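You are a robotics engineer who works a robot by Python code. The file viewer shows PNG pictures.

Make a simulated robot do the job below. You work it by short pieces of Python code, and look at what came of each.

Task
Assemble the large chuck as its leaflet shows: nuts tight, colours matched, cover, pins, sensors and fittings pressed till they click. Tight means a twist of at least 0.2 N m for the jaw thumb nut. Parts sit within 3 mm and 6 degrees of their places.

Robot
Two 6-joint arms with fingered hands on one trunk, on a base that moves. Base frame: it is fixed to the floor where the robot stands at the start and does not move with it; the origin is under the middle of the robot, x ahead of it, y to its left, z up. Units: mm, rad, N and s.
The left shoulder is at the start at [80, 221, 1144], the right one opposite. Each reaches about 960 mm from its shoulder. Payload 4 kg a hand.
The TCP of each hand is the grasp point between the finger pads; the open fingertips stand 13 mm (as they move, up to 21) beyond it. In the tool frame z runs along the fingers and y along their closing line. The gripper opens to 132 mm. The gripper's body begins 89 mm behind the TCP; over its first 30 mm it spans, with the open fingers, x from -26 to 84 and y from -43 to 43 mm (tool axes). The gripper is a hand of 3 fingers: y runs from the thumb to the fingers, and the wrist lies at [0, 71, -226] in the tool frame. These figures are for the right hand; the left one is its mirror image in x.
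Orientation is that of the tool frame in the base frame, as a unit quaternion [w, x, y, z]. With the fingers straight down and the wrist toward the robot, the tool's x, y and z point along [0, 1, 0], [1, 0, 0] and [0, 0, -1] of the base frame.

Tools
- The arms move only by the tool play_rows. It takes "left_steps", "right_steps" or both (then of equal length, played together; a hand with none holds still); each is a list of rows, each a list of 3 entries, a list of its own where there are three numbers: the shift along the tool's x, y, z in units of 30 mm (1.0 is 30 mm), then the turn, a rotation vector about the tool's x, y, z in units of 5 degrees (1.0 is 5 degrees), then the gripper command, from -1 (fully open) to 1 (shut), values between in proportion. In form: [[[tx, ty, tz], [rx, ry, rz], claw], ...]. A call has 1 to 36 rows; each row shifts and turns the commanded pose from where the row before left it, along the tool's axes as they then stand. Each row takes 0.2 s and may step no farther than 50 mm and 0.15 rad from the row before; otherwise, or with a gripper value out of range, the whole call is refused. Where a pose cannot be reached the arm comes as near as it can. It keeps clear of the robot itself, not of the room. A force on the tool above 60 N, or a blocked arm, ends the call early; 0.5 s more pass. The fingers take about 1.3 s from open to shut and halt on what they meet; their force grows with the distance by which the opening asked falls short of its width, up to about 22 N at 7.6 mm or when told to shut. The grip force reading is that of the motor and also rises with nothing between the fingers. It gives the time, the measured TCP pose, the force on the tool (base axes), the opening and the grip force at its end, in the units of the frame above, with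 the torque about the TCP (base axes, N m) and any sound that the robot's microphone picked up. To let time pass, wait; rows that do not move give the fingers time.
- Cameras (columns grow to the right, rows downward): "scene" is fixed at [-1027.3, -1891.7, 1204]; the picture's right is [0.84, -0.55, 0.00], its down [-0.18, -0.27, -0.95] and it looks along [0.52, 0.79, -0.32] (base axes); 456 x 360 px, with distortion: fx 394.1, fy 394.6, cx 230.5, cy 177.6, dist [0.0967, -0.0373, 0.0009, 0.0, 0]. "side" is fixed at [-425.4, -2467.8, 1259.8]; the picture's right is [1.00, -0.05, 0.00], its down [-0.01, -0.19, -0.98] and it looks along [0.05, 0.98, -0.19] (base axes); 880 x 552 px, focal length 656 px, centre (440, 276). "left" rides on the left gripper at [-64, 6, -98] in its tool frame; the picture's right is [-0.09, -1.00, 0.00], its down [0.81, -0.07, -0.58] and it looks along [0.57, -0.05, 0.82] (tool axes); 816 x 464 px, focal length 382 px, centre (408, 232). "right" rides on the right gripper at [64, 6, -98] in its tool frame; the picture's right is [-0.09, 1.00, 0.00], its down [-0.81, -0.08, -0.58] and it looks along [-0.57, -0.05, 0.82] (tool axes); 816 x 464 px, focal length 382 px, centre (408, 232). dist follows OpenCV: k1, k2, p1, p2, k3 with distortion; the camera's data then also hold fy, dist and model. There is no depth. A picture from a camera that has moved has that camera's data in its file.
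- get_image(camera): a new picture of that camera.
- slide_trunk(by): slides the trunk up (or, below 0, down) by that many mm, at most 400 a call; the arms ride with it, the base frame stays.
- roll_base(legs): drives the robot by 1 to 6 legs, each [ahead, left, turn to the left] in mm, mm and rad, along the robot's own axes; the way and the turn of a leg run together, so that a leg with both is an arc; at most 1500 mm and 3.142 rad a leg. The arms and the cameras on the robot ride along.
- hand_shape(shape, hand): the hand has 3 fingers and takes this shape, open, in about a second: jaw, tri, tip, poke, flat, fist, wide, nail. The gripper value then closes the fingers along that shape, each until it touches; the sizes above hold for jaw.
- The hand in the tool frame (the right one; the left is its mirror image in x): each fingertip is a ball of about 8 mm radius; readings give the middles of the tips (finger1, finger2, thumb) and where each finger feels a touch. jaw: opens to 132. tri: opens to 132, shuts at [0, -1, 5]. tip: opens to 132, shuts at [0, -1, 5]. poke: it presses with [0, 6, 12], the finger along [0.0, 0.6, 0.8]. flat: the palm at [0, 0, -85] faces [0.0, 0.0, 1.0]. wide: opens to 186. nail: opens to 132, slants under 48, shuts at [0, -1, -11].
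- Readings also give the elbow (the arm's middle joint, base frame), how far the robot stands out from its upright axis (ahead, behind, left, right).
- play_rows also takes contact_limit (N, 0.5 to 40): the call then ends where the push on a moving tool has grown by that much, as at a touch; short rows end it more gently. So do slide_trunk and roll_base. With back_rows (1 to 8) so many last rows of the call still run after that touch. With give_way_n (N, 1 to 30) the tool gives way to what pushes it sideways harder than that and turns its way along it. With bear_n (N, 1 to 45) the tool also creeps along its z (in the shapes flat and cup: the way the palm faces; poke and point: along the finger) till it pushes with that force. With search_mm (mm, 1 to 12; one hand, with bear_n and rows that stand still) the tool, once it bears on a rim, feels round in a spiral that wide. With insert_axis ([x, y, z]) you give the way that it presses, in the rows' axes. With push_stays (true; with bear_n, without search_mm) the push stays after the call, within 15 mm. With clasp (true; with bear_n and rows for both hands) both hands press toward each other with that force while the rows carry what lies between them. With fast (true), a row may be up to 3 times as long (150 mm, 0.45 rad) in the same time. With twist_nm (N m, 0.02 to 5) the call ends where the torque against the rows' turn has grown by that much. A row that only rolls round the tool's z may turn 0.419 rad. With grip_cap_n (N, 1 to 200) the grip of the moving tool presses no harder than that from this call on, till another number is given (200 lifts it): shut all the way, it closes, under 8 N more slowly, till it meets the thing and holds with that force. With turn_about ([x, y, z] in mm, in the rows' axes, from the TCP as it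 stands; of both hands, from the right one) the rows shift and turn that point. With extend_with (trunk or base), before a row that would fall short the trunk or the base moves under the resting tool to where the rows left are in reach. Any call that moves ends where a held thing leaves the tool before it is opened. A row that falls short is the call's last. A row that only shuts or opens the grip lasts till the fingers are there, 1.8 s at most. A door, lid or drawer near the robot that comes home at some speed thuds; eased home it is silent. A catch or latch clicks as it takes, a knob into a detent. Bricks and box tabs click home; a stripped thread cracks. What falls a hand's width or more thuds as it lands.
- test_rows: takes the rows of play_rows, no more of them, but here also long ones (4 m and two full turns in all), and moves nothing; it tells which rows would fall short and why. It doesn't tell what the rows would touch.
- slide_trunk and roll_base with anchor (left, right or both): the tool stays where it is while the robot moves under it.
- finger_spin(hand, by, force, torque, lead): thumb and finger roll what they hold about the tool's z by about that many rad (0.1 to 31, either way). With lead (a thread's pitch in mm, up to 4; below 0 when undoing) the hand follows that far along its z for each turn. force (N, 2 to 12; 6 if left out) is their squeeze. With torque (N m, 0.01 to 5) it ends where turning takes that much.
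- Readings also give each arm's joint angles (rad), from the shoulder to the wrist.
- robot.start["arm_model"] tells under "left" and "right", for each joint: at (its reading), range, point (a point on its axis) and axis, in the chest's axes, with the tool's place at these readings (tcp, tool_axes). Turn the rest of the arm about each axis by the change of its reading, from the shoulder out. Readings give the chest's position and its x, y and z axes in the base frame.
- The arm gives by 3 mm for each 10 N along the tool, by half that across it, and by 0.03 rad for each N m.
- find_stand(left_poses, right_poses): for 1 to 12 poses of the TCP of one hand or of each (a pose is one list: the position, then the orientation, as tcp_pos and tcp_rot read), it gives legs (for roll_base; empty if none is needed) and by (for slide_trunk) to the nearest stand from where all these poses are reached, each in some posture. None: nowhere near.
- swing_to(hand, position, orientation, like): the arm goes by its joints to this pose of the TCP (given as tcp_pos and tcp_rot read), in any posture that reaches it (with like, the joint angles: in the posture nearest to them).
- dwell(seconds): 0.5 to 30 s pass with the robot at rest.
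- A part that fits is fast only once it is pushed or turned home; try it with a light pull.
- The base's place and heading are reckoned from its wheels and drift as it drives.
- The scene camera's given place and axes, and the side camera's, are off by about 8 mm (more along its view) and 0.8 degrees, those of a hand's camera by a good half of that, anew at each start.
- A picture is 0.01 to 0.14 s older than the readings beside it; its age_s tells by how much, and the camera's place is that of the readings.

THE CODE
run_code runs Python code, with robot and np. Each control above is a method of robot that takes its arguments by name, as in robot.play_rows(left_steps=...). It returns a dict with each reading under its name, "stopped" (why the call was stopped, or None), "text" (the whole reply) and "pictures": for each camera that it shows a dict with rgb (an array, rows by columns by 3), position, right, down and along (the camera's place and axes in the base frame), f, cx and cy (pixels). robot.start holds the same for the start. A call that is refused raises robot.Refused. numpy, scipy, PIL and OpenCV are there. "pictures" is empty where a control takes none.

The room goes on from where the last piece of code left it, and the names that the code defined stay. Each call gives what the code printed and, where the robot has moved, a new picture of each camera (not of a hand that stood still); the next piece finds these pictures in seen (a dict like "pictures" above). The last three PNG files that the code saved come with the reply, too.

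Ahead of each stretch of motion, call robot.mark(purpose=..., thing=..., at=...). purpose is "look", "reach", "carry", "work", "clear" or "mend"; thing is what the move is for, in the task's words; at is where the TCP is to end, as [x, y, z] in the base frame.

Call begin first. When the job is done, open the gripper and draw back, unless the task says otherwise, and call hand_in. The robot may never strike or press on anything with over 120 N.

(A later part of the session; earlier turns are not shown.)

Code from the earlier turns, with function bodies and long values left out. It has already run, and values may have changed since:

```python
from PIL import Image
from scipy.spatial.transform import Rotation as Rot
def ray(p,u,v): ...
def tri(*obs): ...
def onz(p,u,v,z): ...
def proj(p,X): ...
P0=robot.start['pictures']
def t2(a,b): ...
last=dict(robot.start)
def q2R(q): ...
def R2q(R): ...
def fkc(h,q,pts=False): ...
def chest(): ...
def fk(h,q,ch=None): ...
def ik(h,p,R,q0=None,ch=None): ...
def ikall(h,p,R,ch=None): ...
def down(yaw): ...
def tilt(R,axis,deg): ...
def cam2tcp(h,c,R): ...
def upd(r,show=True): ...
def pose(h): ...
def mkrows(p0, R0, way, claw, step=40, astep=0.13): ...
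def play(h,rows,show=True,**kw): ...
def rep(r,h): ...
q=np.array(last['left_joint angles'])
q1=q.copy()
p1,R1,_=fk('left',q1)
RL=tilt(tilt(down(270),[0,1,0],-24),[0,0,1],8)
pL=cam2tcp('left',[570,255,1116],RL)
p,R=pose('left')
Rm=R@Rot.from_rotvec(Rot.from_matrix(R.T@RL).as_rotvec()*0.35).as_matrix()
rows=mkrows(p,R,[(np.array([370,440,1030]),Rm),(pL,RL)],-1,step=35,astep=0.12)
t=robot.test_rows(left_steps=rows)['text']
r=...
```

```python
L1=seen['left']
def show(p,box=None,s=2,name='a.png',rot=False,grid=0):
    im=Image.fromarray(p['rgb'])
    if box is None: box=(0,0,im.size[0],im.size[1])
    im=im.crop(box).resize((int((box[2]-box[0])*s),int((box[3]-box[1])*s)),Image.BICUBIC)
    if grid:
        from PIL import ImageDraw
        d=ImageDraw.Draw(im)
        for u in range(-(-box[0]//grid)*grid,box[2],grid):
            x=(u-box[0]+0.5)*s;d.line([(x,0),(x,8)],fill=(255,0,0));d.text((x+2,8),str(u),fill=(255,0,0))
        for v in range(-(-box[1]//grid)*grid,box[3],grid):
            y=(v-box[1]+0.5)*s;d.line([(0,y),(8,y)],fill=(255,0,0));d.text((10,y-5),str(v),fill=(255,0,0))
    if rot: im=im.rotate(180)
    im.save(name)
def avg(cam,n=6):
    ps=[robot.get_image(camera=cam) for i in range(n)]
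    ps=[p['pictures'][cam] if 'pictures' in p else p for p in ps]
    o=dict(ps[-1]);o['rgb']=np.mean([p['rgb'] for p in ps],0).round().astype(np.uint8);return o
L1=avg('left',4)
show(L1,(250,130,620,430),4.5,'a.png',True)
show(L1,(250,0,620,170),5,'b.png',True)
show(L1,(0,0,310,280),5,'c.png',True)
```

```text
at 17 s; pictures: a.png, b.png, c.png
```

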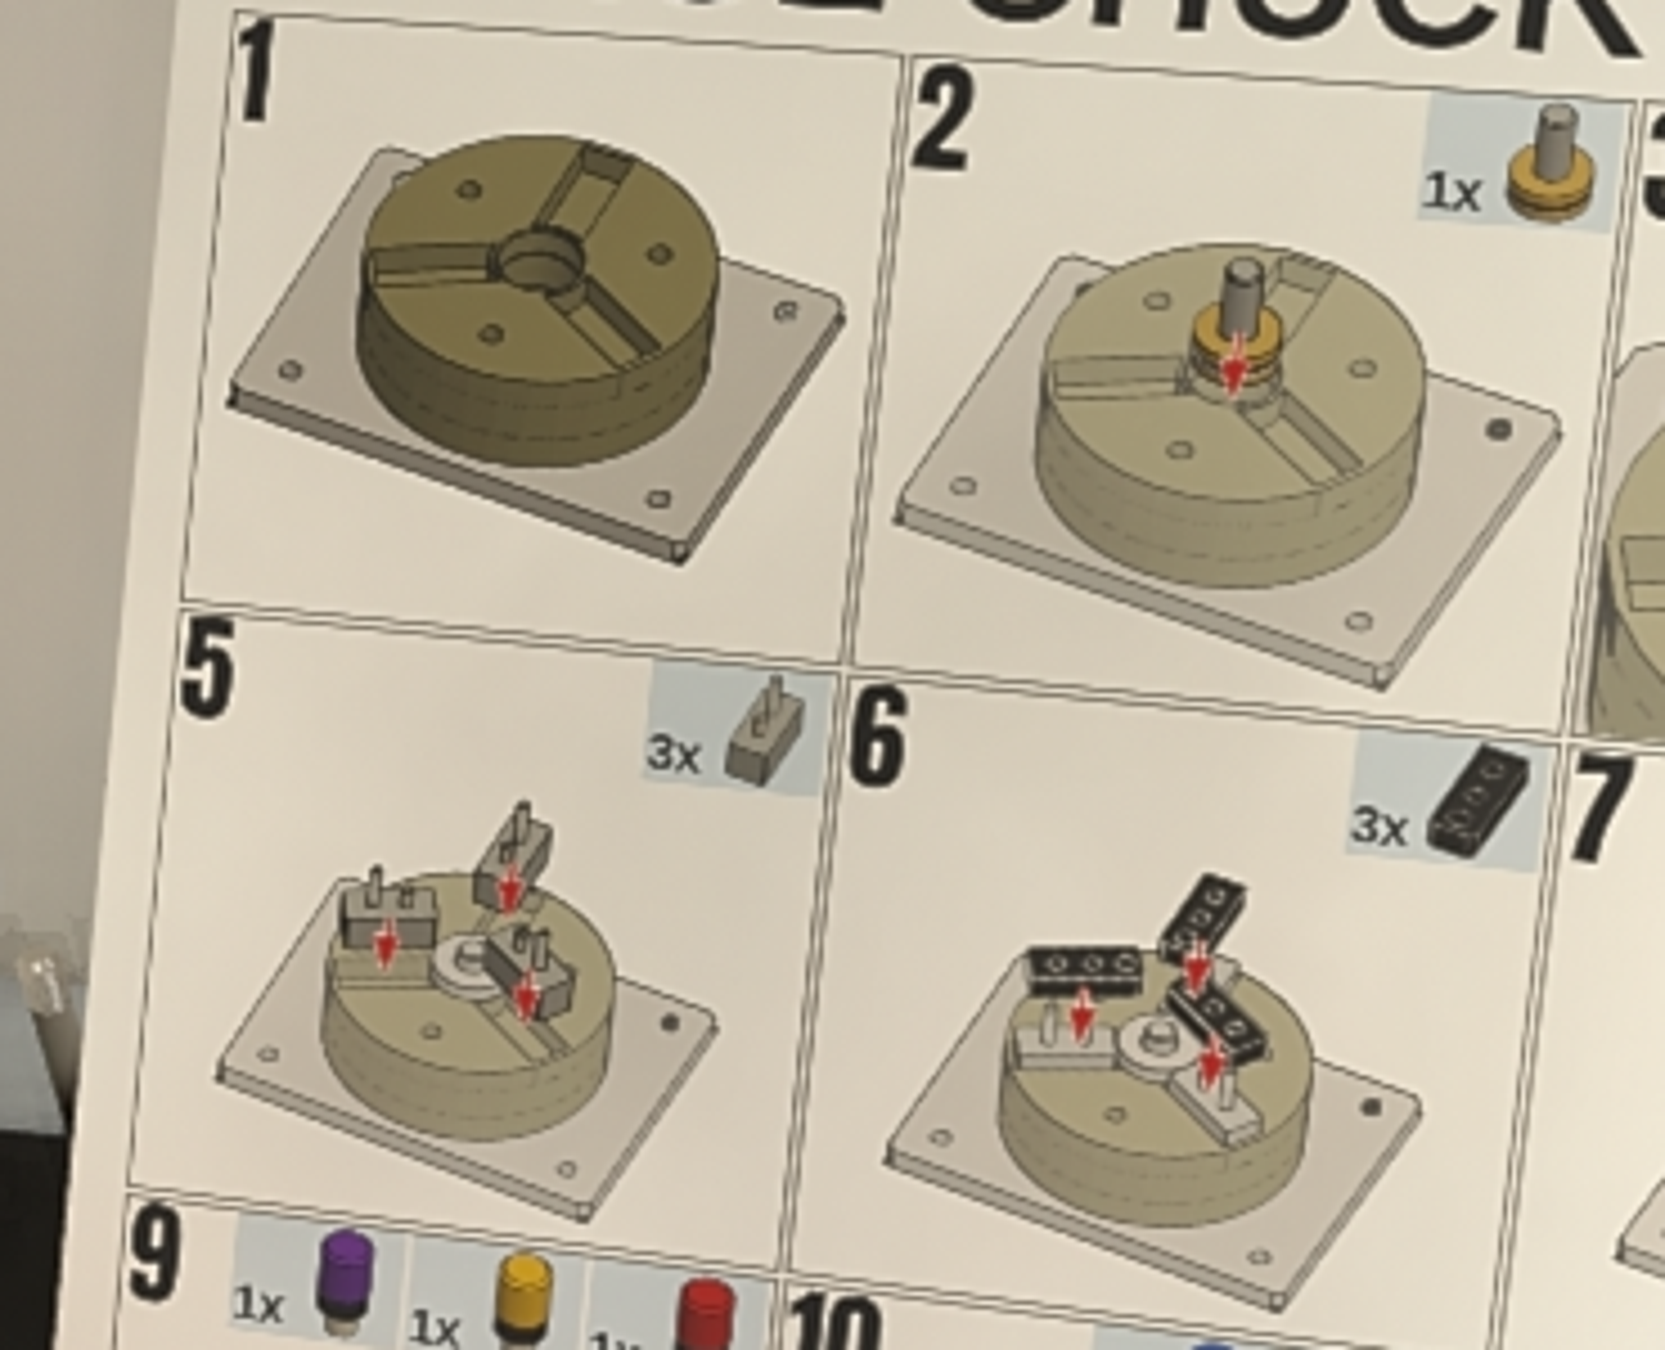

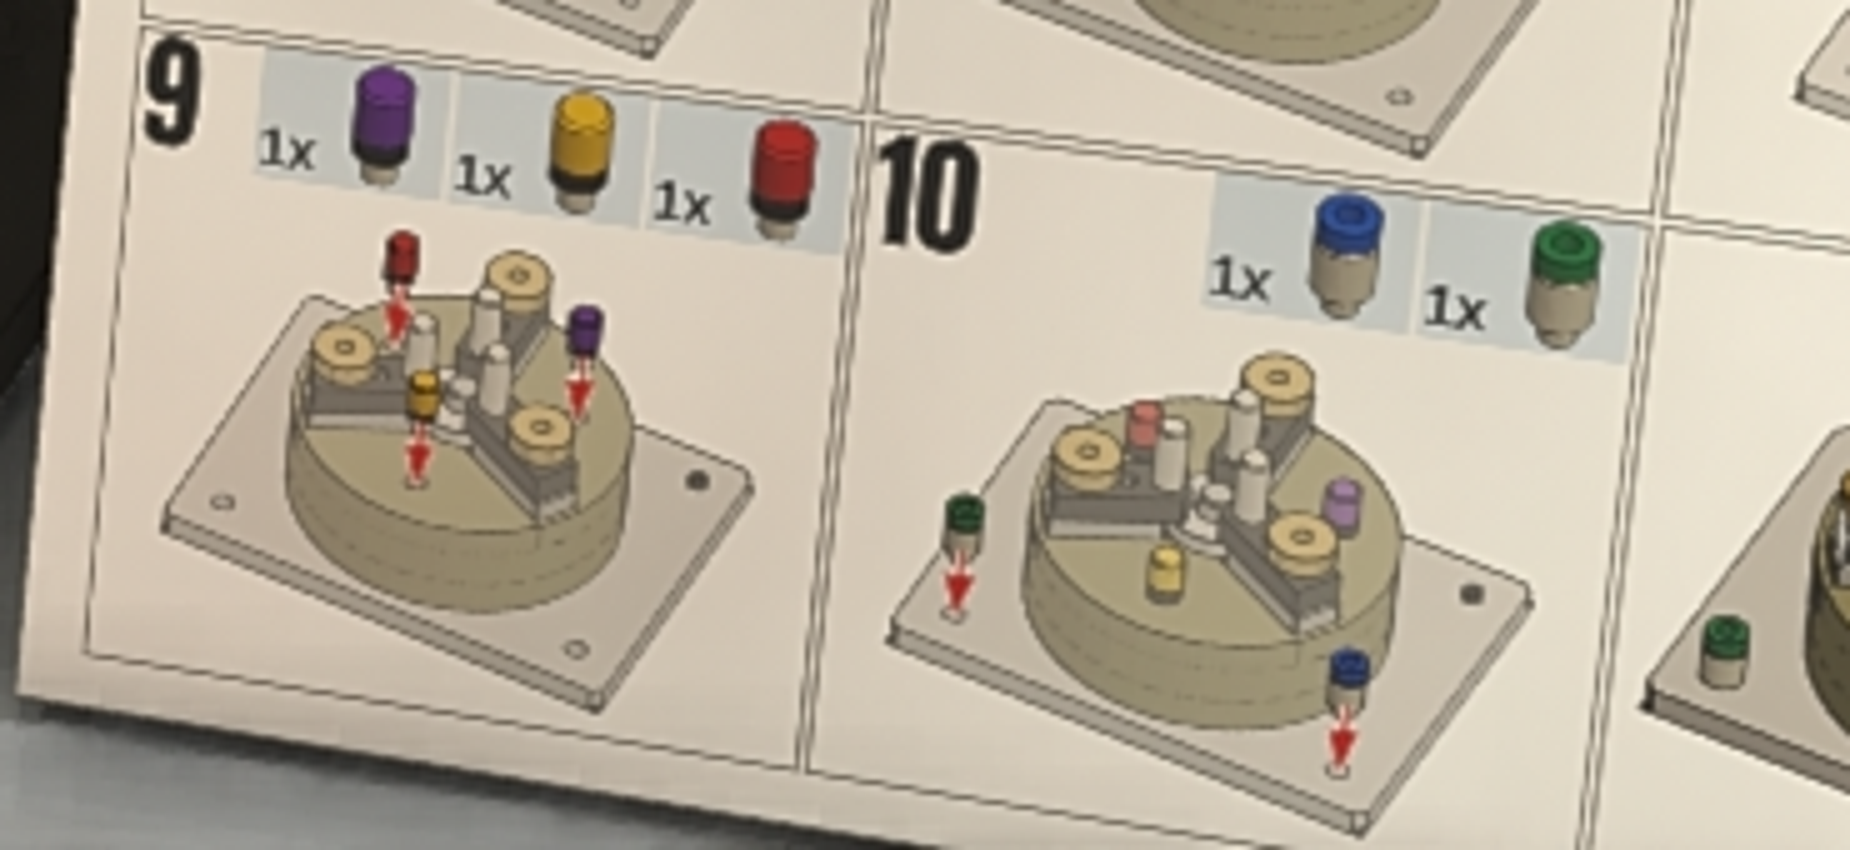

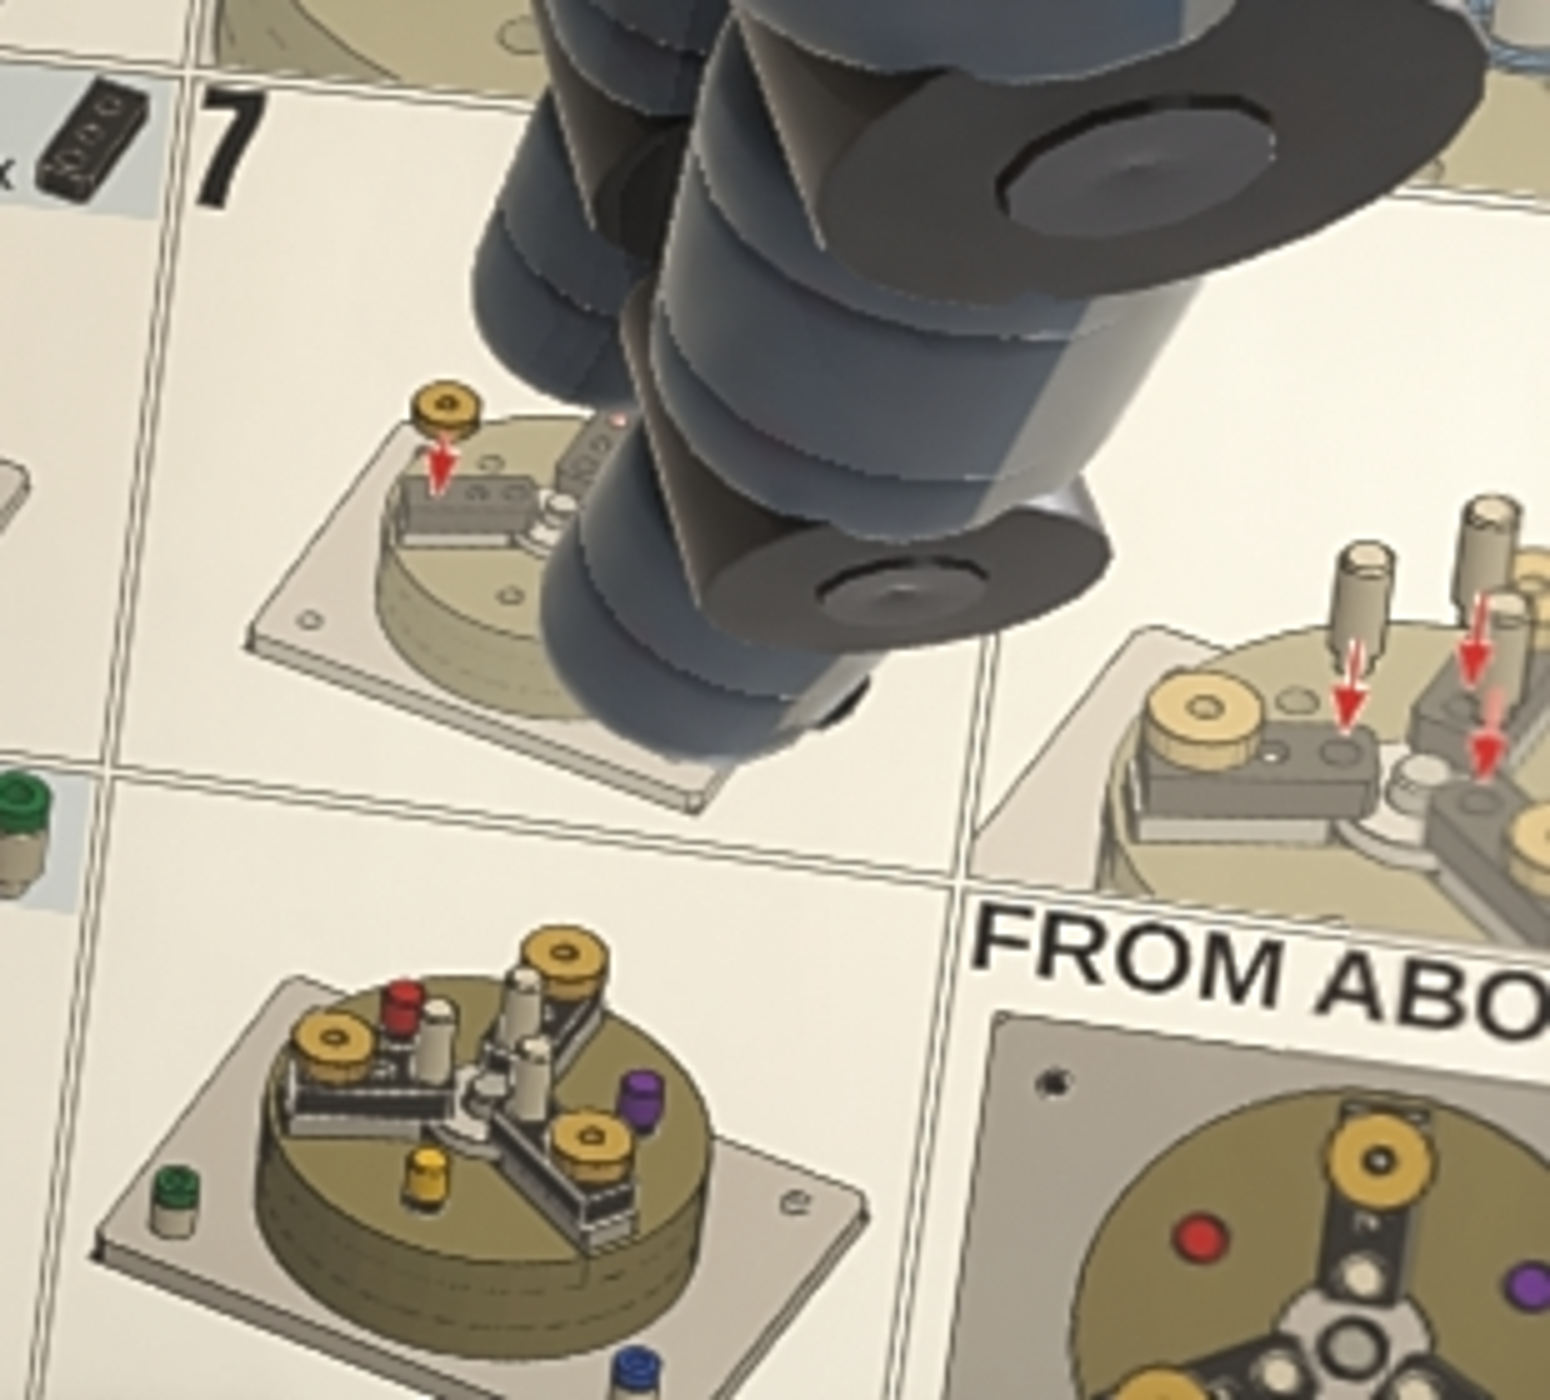

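```python
p,R=pose('left')
p1=p+np.array([10,-190,0])
robot.mark(purpose='look',thing='large chuck leaflet, steps 3 to 8',at=p1.tolist())
rows=mkrows(p,R,[(p1,R)],-1,step=35)
t=robot.test_rows(left_steps=rows)['text'];print(len(rows),t)
r=play('left',rows)
L2=avg('left',4)
show(L2,(200,130,620,450),4,'a.png',True)
show(L2,(200,0,620,170),4.5,'b.png',True)
RR=down(110);pR=cam2tcp('right',[440,-330,1130],RR)
q,e,m=ik('right',pR,RR,[0,0.1,0,2,-0.7,-1.8,-2]);print(pR,q,e,m)
```

```text
6 every row is in reach
left fingertips at the last pose, as now bent (base frame): [[675.0, 10.0, 1043.0], [697.0, 13.0, 1053.0], [665.0, 159.0, 1049.0]]
t=19.2 left pos [ 674.8   85.2 1052. ] yaw -82.0 z [ 0.4    0.057 -0.915] F [-0.4, -0.1, -0.7] T [0.01, 0.0, -0.02] gap 132.2 gf 0.1 stopped: None
   | left joints allow a turn about the tool's z of: [1.745, -0.175]
   | stops so far: 1, the hardest at 66 N
[ 502.799 -313.954 1032.3  ] [ 0.065  0.117  0.     1.968 -0.638 -1.722 -2.203] 2.1311413157542633e-13 0.2851201131232268
at 19 s; pictures: scene, left, side, a.png, b.png
```

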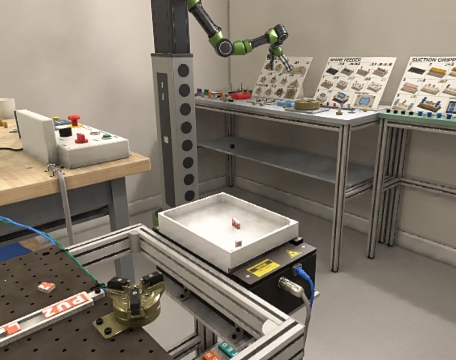

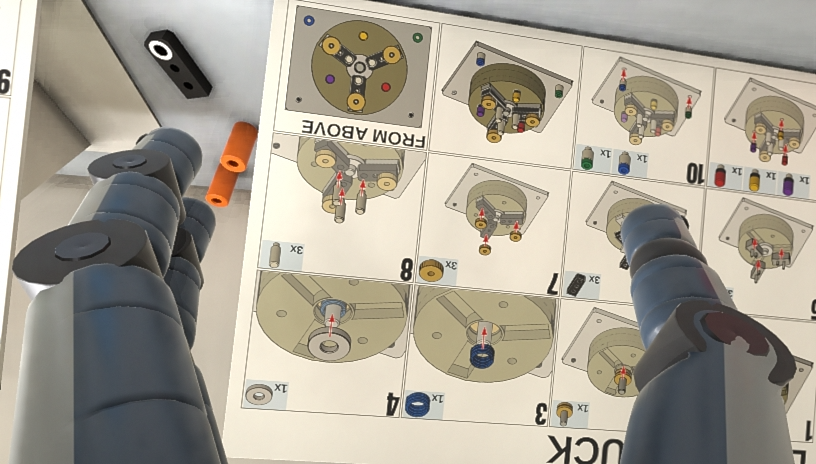

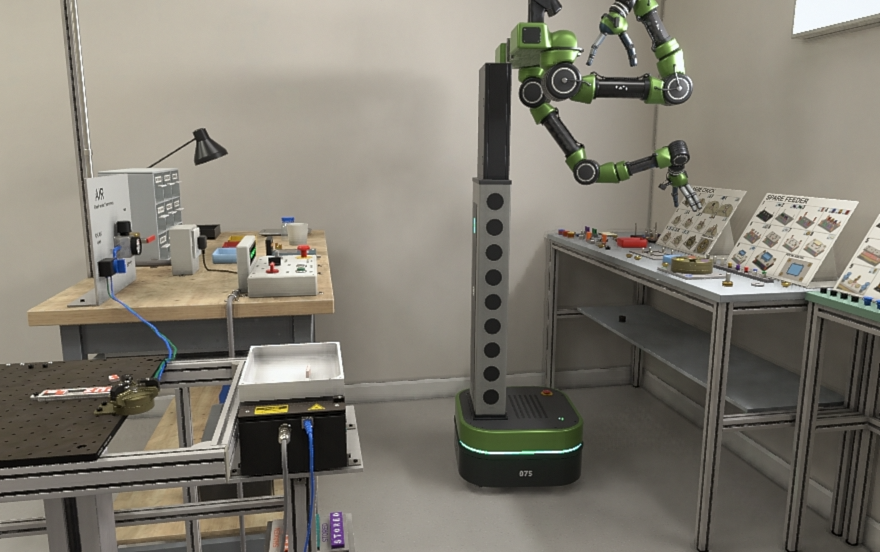

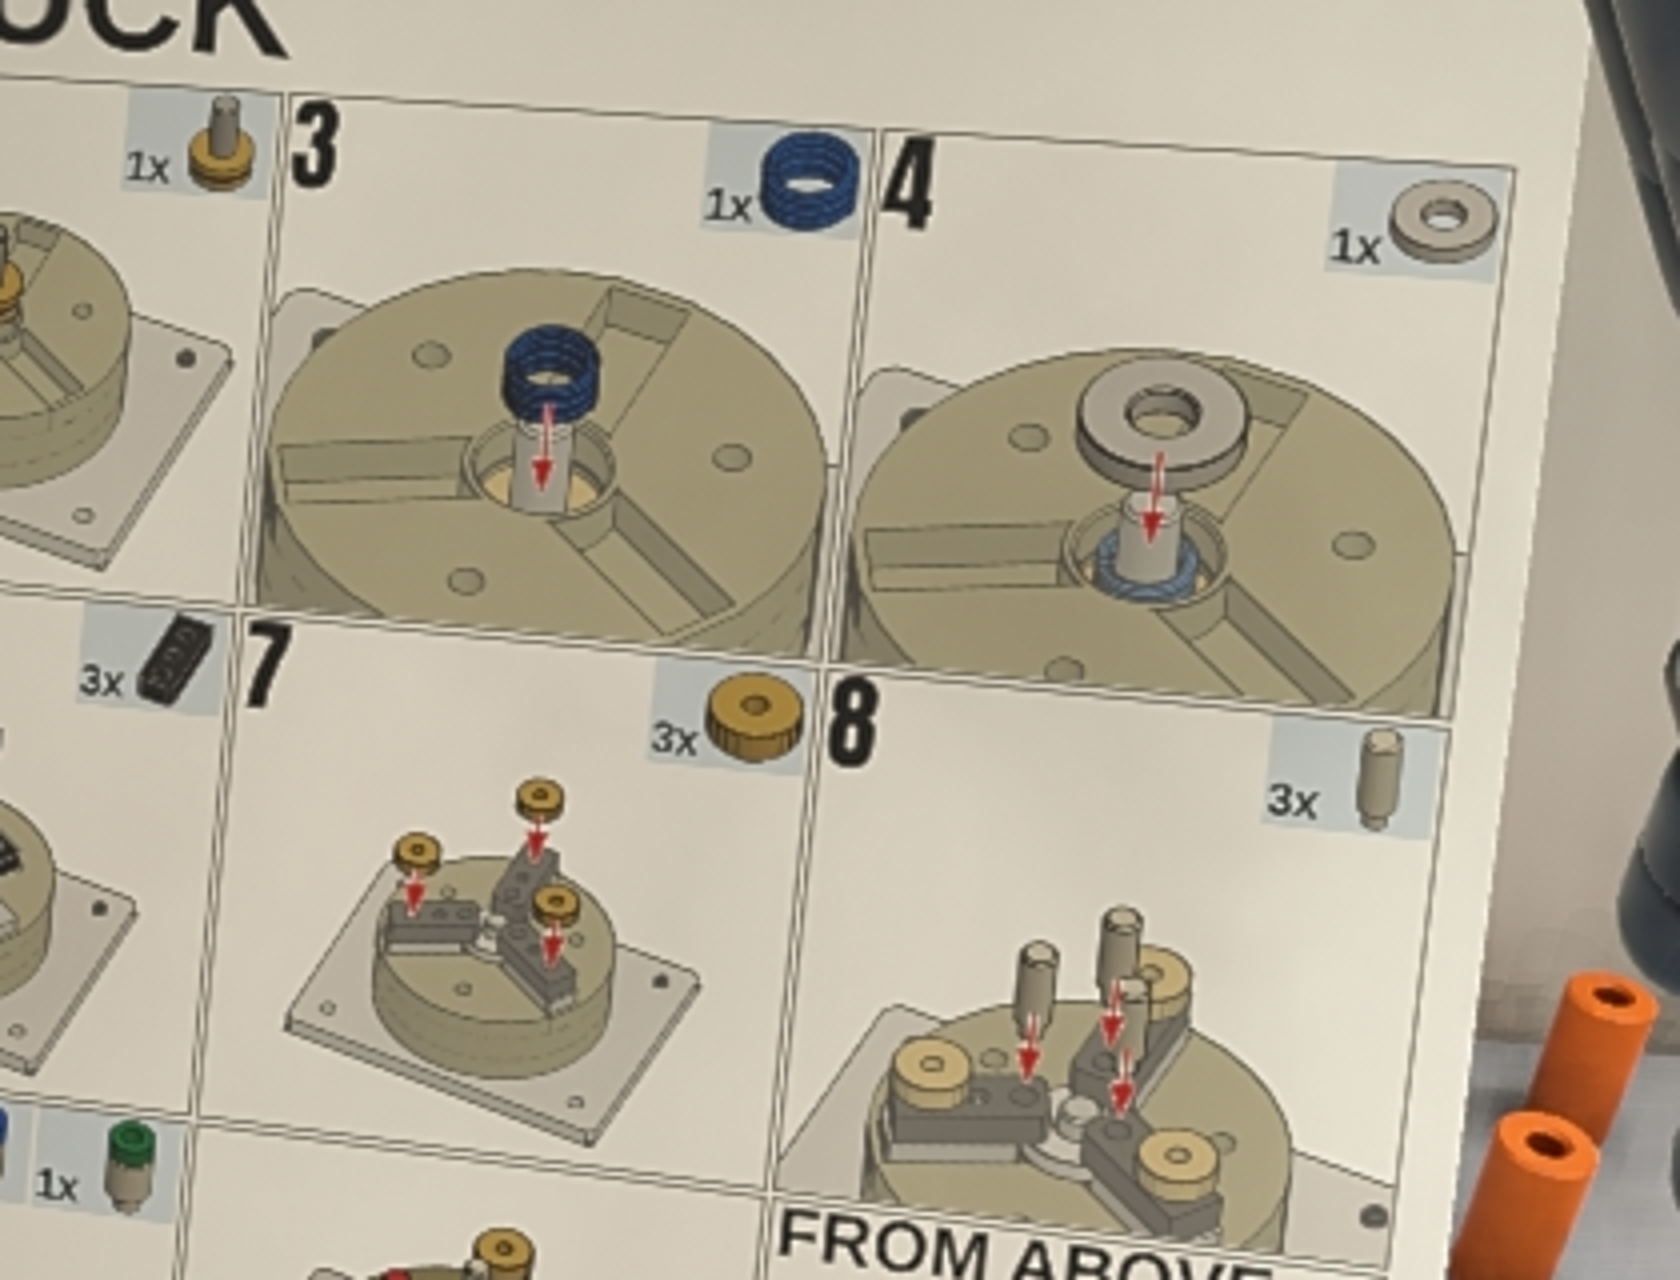

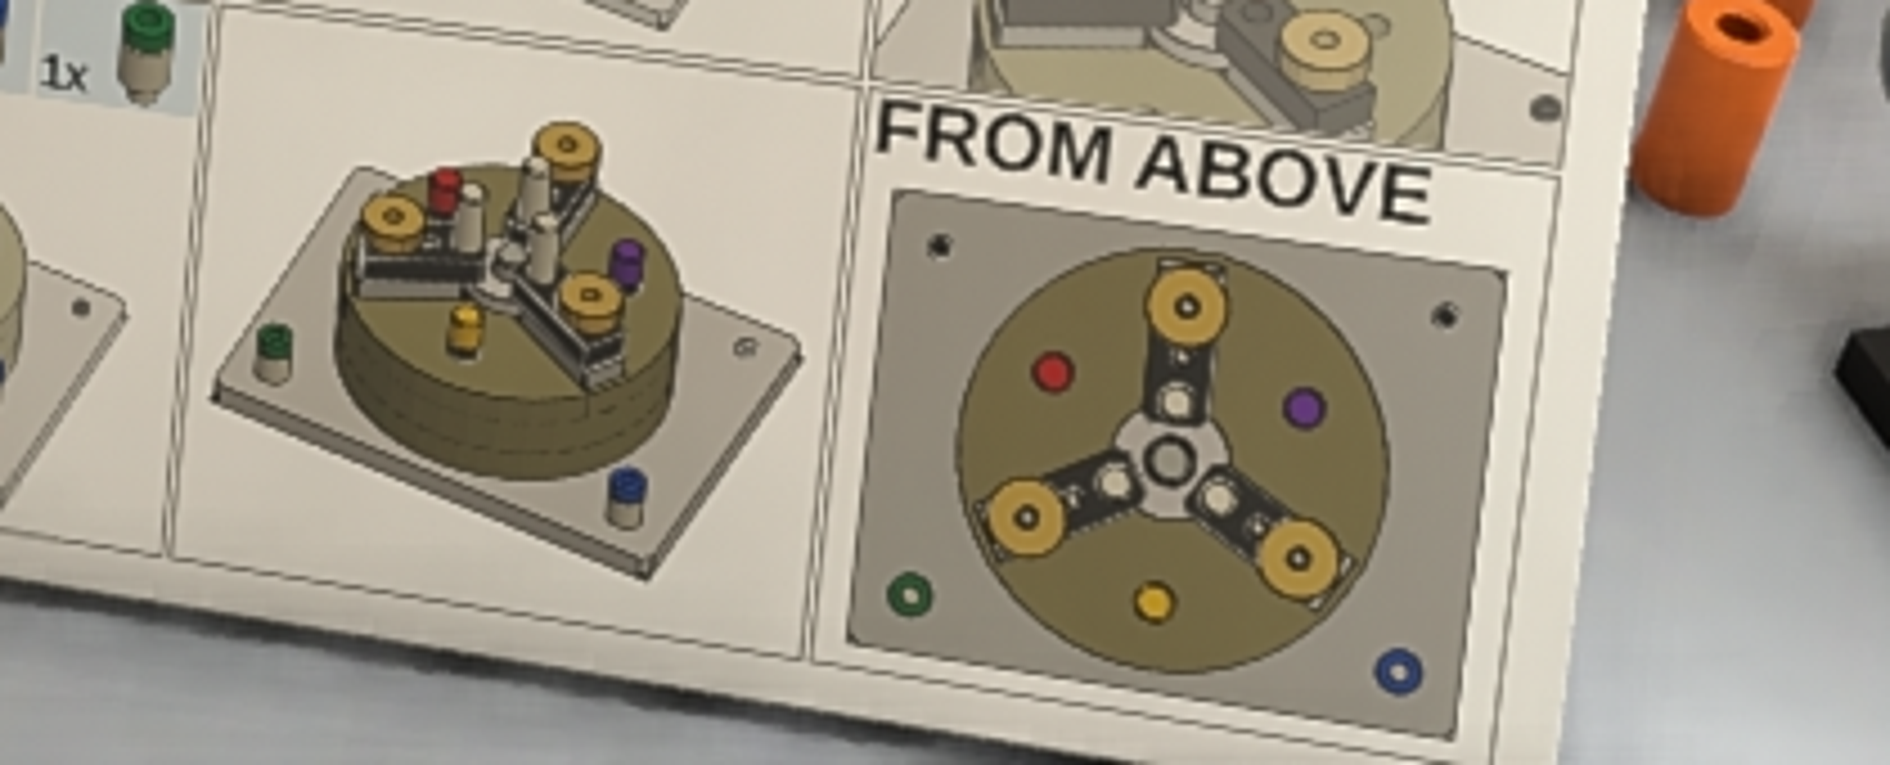

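```python
robot.mark(purpose='reach',thing='large chuck and its parts',at=pR.tolist())
try:
    r=robot.swing_to(hand='right',position=pR.tolist(),orientation=R2q(RR),like=q.tolist());upd(r);rep(r,'right');print(last['right_joint angles'])
except robot.Refused as e: print('refused',e)
```

```text
t 27.3 stopped: None
t=27.3 right pos [ 503.2 -313.9 1031.5] yaw 110.0 z [ 0.002  0.    -1.   ] F [-0.4, -0.4, -0.1] T [0.01, -0.02, 0.02] gap 132.0 gf 0.2 stopped: None
   | stops so far: 1, the hardest at 66 N
[0.066, 0.113, 0.0, 1.977, -0.637, -1.723, -2.204]
at 27 s; pictures: scene, right, side
```

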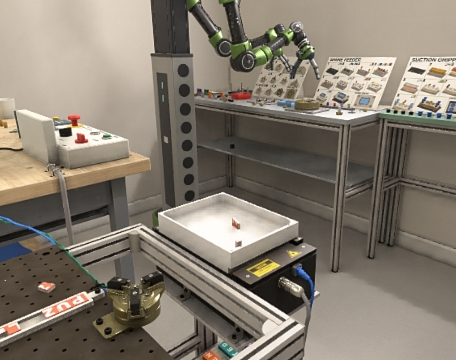

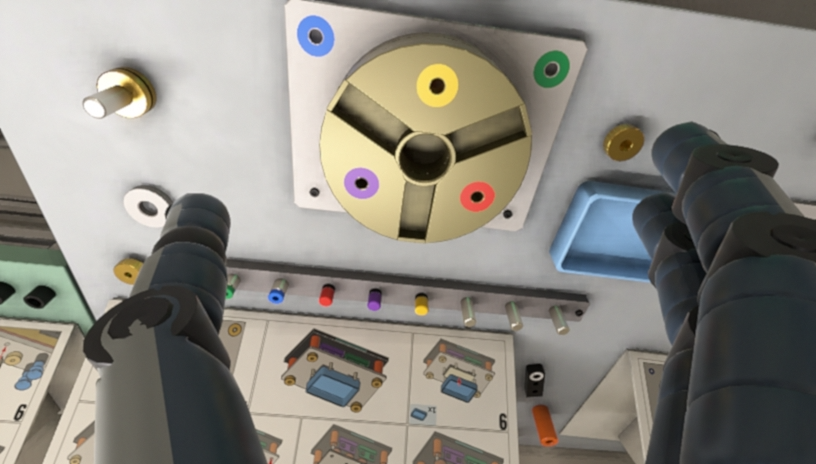

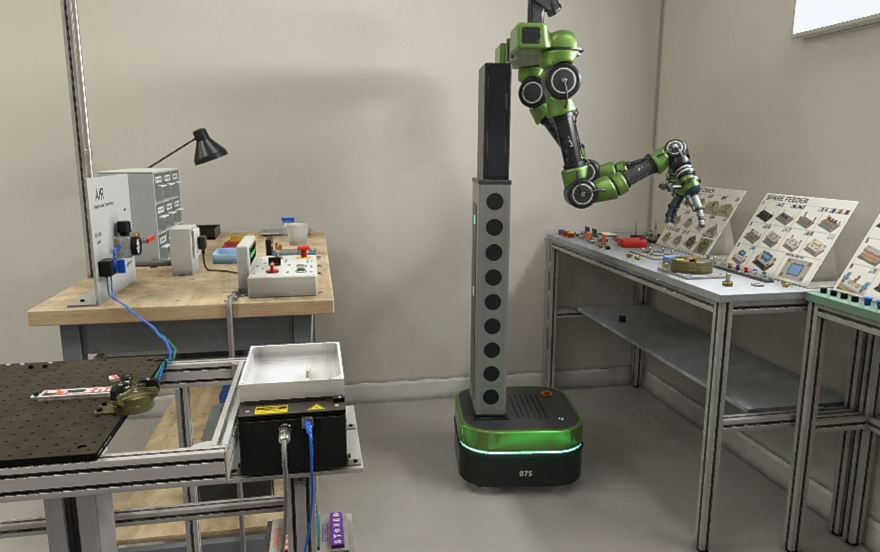

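```python
R1=avg('right',4)
RL=down(262);pL=cam2tcp('left',[385,280,1140],RL)
print(ik('left',pL,RL))
p,R=pose('left')
robot.mark(purpose='look',thing='spring and jaws on the bench',at=pL.tolist())
rows=mkrows(p,R,[(pL,RL)],-1,step=35)
t=robot.test_rows(left_steps=rows)['text'];print(len(rows),t)
if 'short' not in t:
    r=play('left',rows)
    L3=avg('left',4)
    show(L3,None,2.2,'a.png',True)
show(R1,None,2.2,'b.png',True)
```

```text
(array([-0.037,  0.022,  0.   ,  2.116, -0.753, -1.934, -2.026]), 1.9826392096002278e-13, 0.07307869085225493)
9 every row is in reach
left fingertips at the last pose, as now bent (base frame): [[423.0, 206.0, 1038.0], [447.0, 203.0, 1038.0], [456.0, 352.0, 1039.0]]
t=29.7 left pos [ 445.5  277.1 1042.6] yaw -97.9 z [ 0.006 -0.    -1.   ] F [0.7, 0.2, 0.4] T [0.0, 0.0, 0.01] gap 132.2 gf 0.0 stopped: None
   | left joints allow a turn about the tool's z of: [1.047, 0.0]
   | stops so far: 1, the hardest at 66 N
at 30 s; pictures: scene, left, side, a.png, b.png
```

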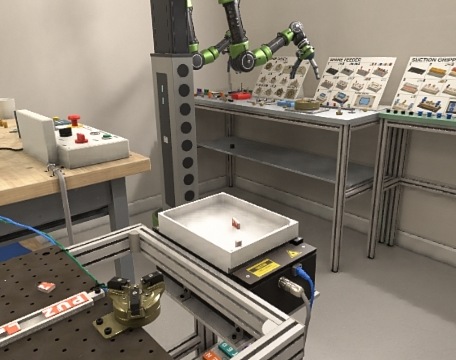

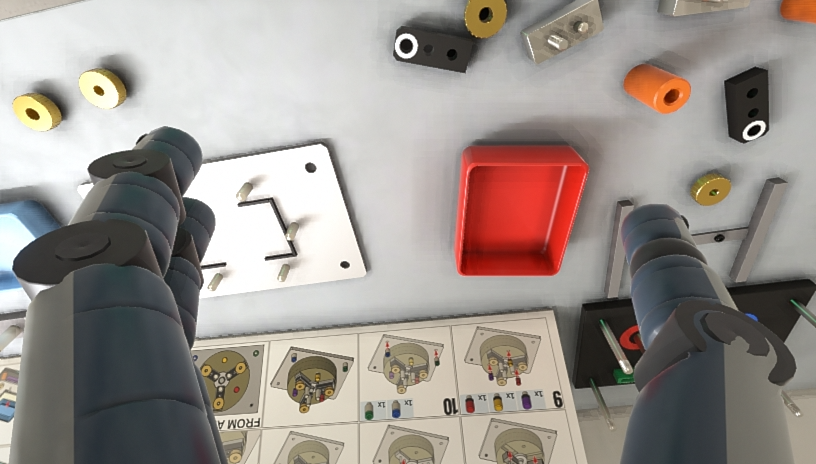

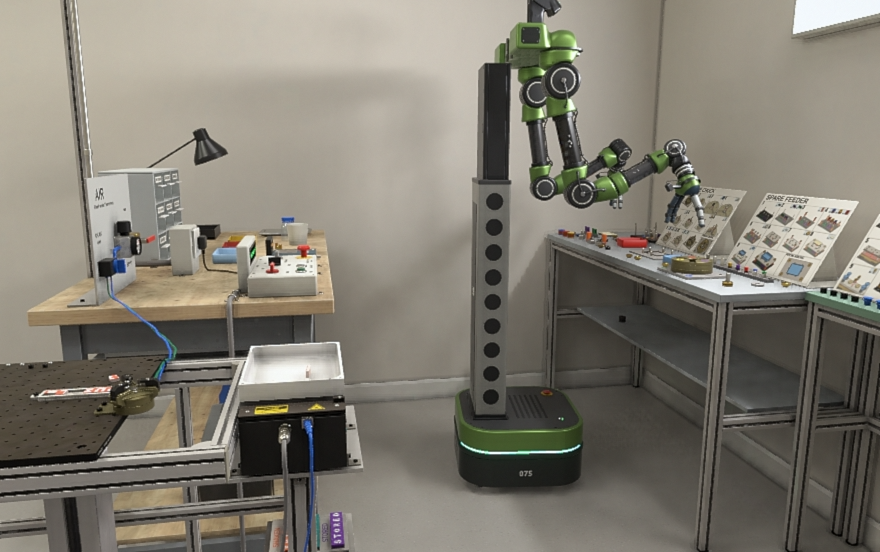

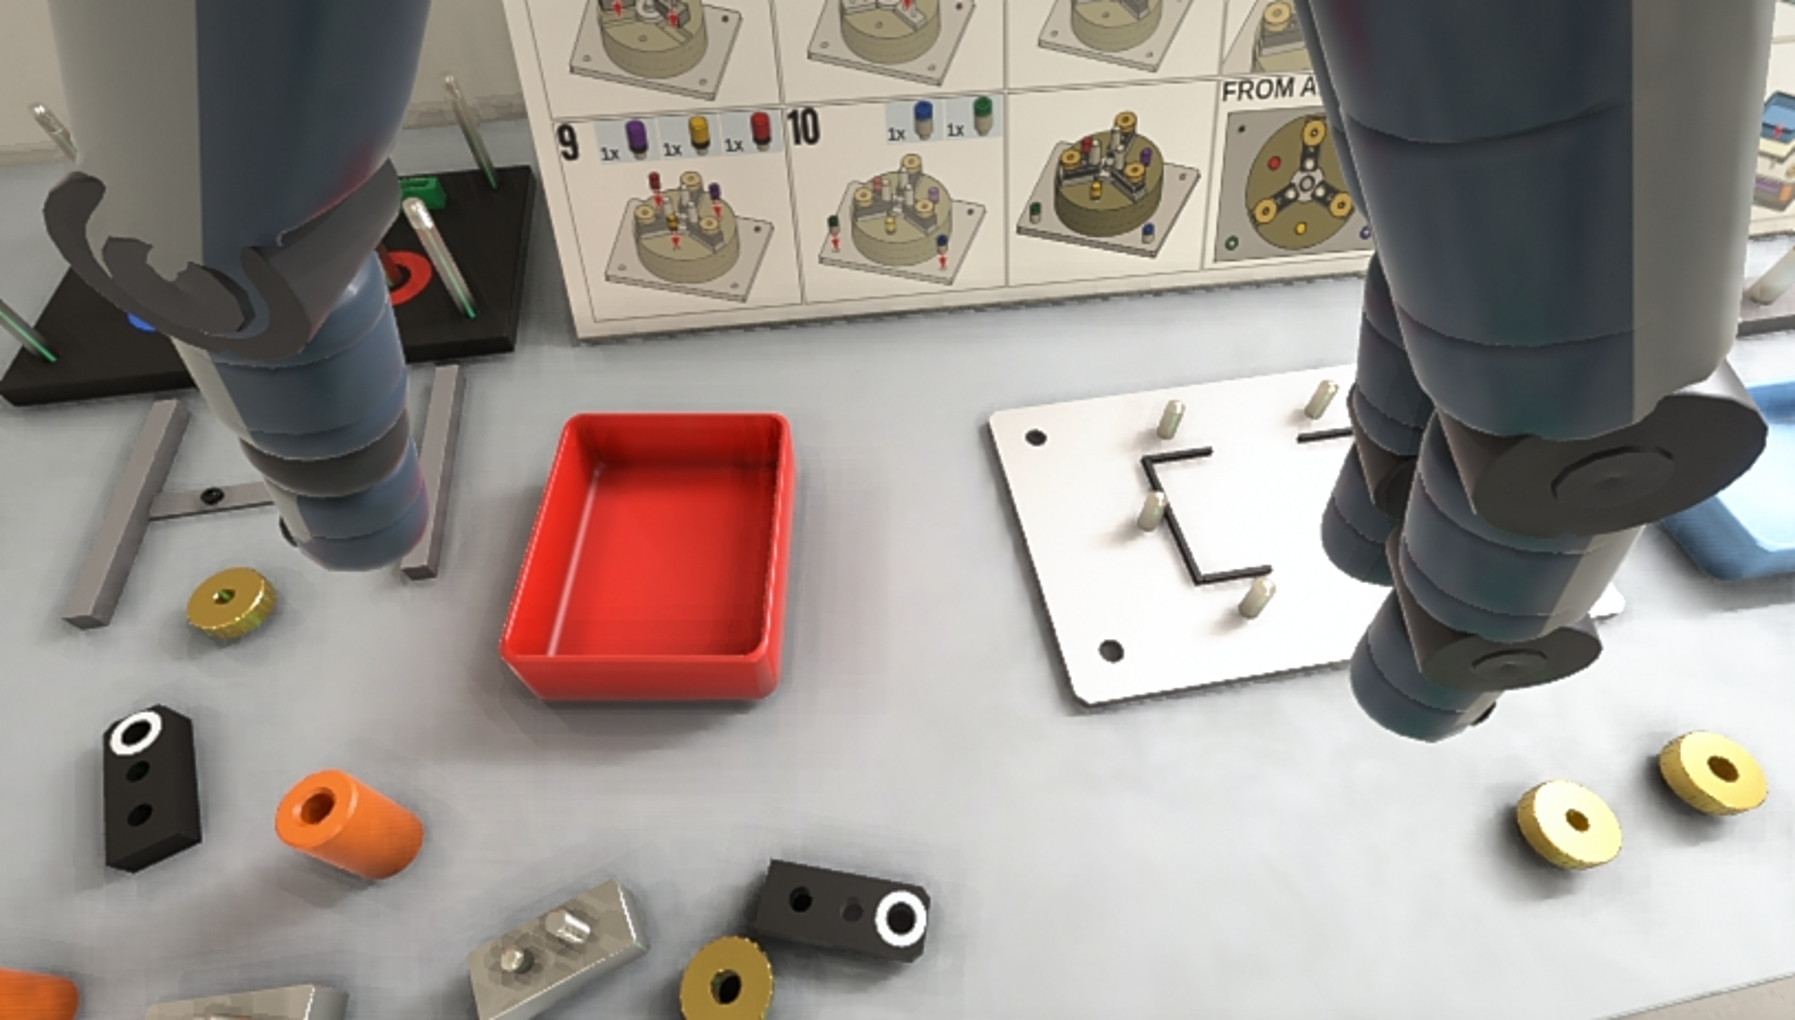

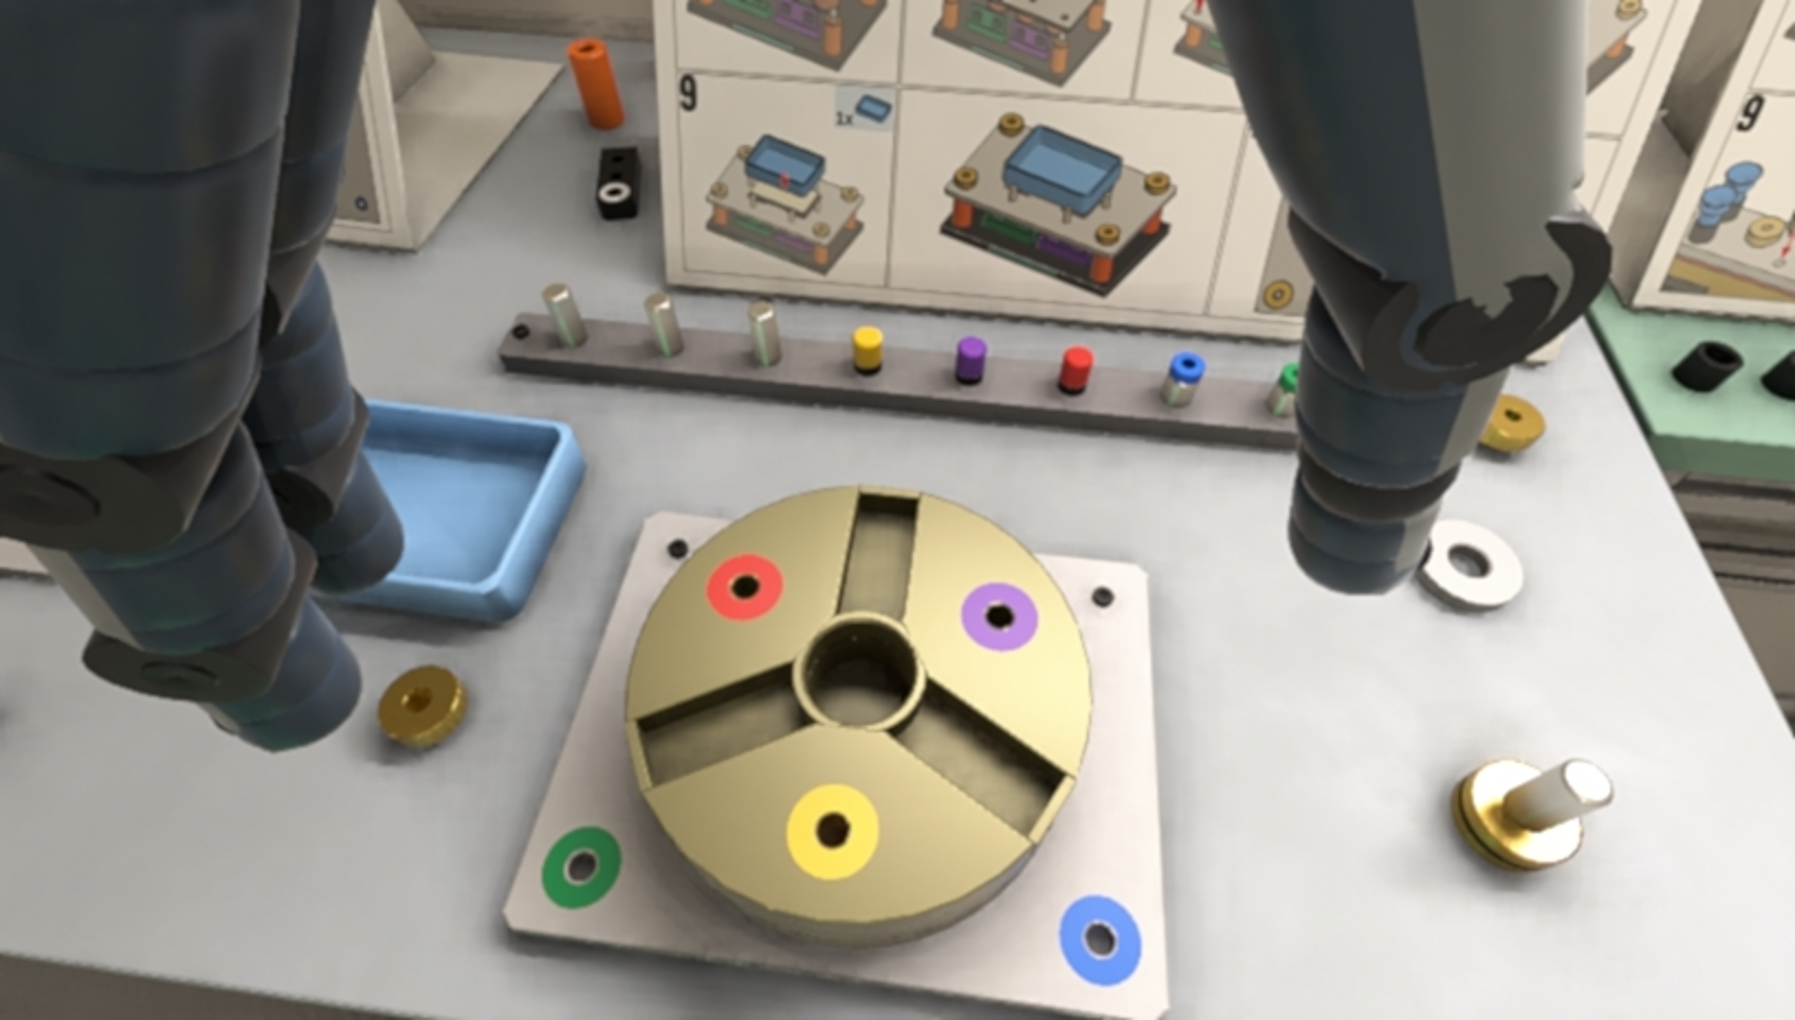

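```python
def rotpx(x,y,s=2.2): return (816-x/s-0.5,464-y/s-0.5)
print(tri((L2,158,48),(R1,537,377)))
print(tri((L2,233,162),(R1,549,441)))
print('leaflet corner',tri((L1,617,31),(L3,553,307)))
print('piston top',tri((R1,*rotpx(1585,785)),(P0['side'],530+990/5,160+568/5)))
ZT=822
for n,p,xy,z in [('piston',R1,(1520,812),10),('cover',R1,(1468,562),5),('nutA',R1,(1512,415),10),('nutB',R1,(420,700),10),('bore',R1,(858,672),55),('yellow',R1,(833,830),55),('blue',R1,(1100,938),8),('green',R1,(581,867),8),('pin1',R1,(571,342),10),('fit2',R1,(1284,412),10),('edge',R1,(0,955),0),('edge',R1,(470,1018),0),
  ('nutC',L3,(1722,768),10),('nutD',L3,(1577,820),10),('nutE',L3,(726,986),10),('nutF',L3,(224,596),10),('tj1',L3,(850,910),12),('tj2',L3,(137,770),12),('mj1',L3,(550,945),14),('mj2',L3,(240,1010),14),('edge',L3,(1795,975),0)]:
    print(n,onz(p,*rotpx(*xy),ZT+z).round())
print('tj3',onz(L2,175,68,ZT+12))
sd=avg('side',6);show(sd,(540,215,680,275),12,'a.png',grid=10)
```

```text
(array([786.73 , -82.527, 861.643]), [0.1, 0.1])
(array([868.411, -35.299, 890.481]), [0.2, 0.2])
leaflet corner (array([690.16 , 422.863, 852.79 ]), [0.1, 0.1])
piston top (array([ 569.647, -513.96 ,  871.934]), [1.3, 1.3])
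piston [ 575. -520.  832.]
cover [ 683. -518.  827.]
nutA [ 772. -545.  832.]
nutB [ 514. -127.  832.]
bore [ 548. -290.  877.]
yellow [ 498. -297.  877.]
blue [ 499. -383.  830.]
green [ 476. -212.  830.]
pin1 [702. -92. 832.]
fit2 [ 746. -441.  832.]
edge [404. -38. 822.]
edge [ 427. -196.  822.]
nutC [469. -28. 832.]
nutD [453.  35. 832.]
nutE [415. 335. 832.]
nutF [568. 555. 832.]
tj1 [435. 295. 834.]
tj2 [494. 555. 834.]
mj1 [429. 392. 836.]
mj2 [415. 485. 836.]
edge [403. -19. 822.]
tj3 [825.979 -90.414 834.   ]
at 30 s; pictures: a.png
```

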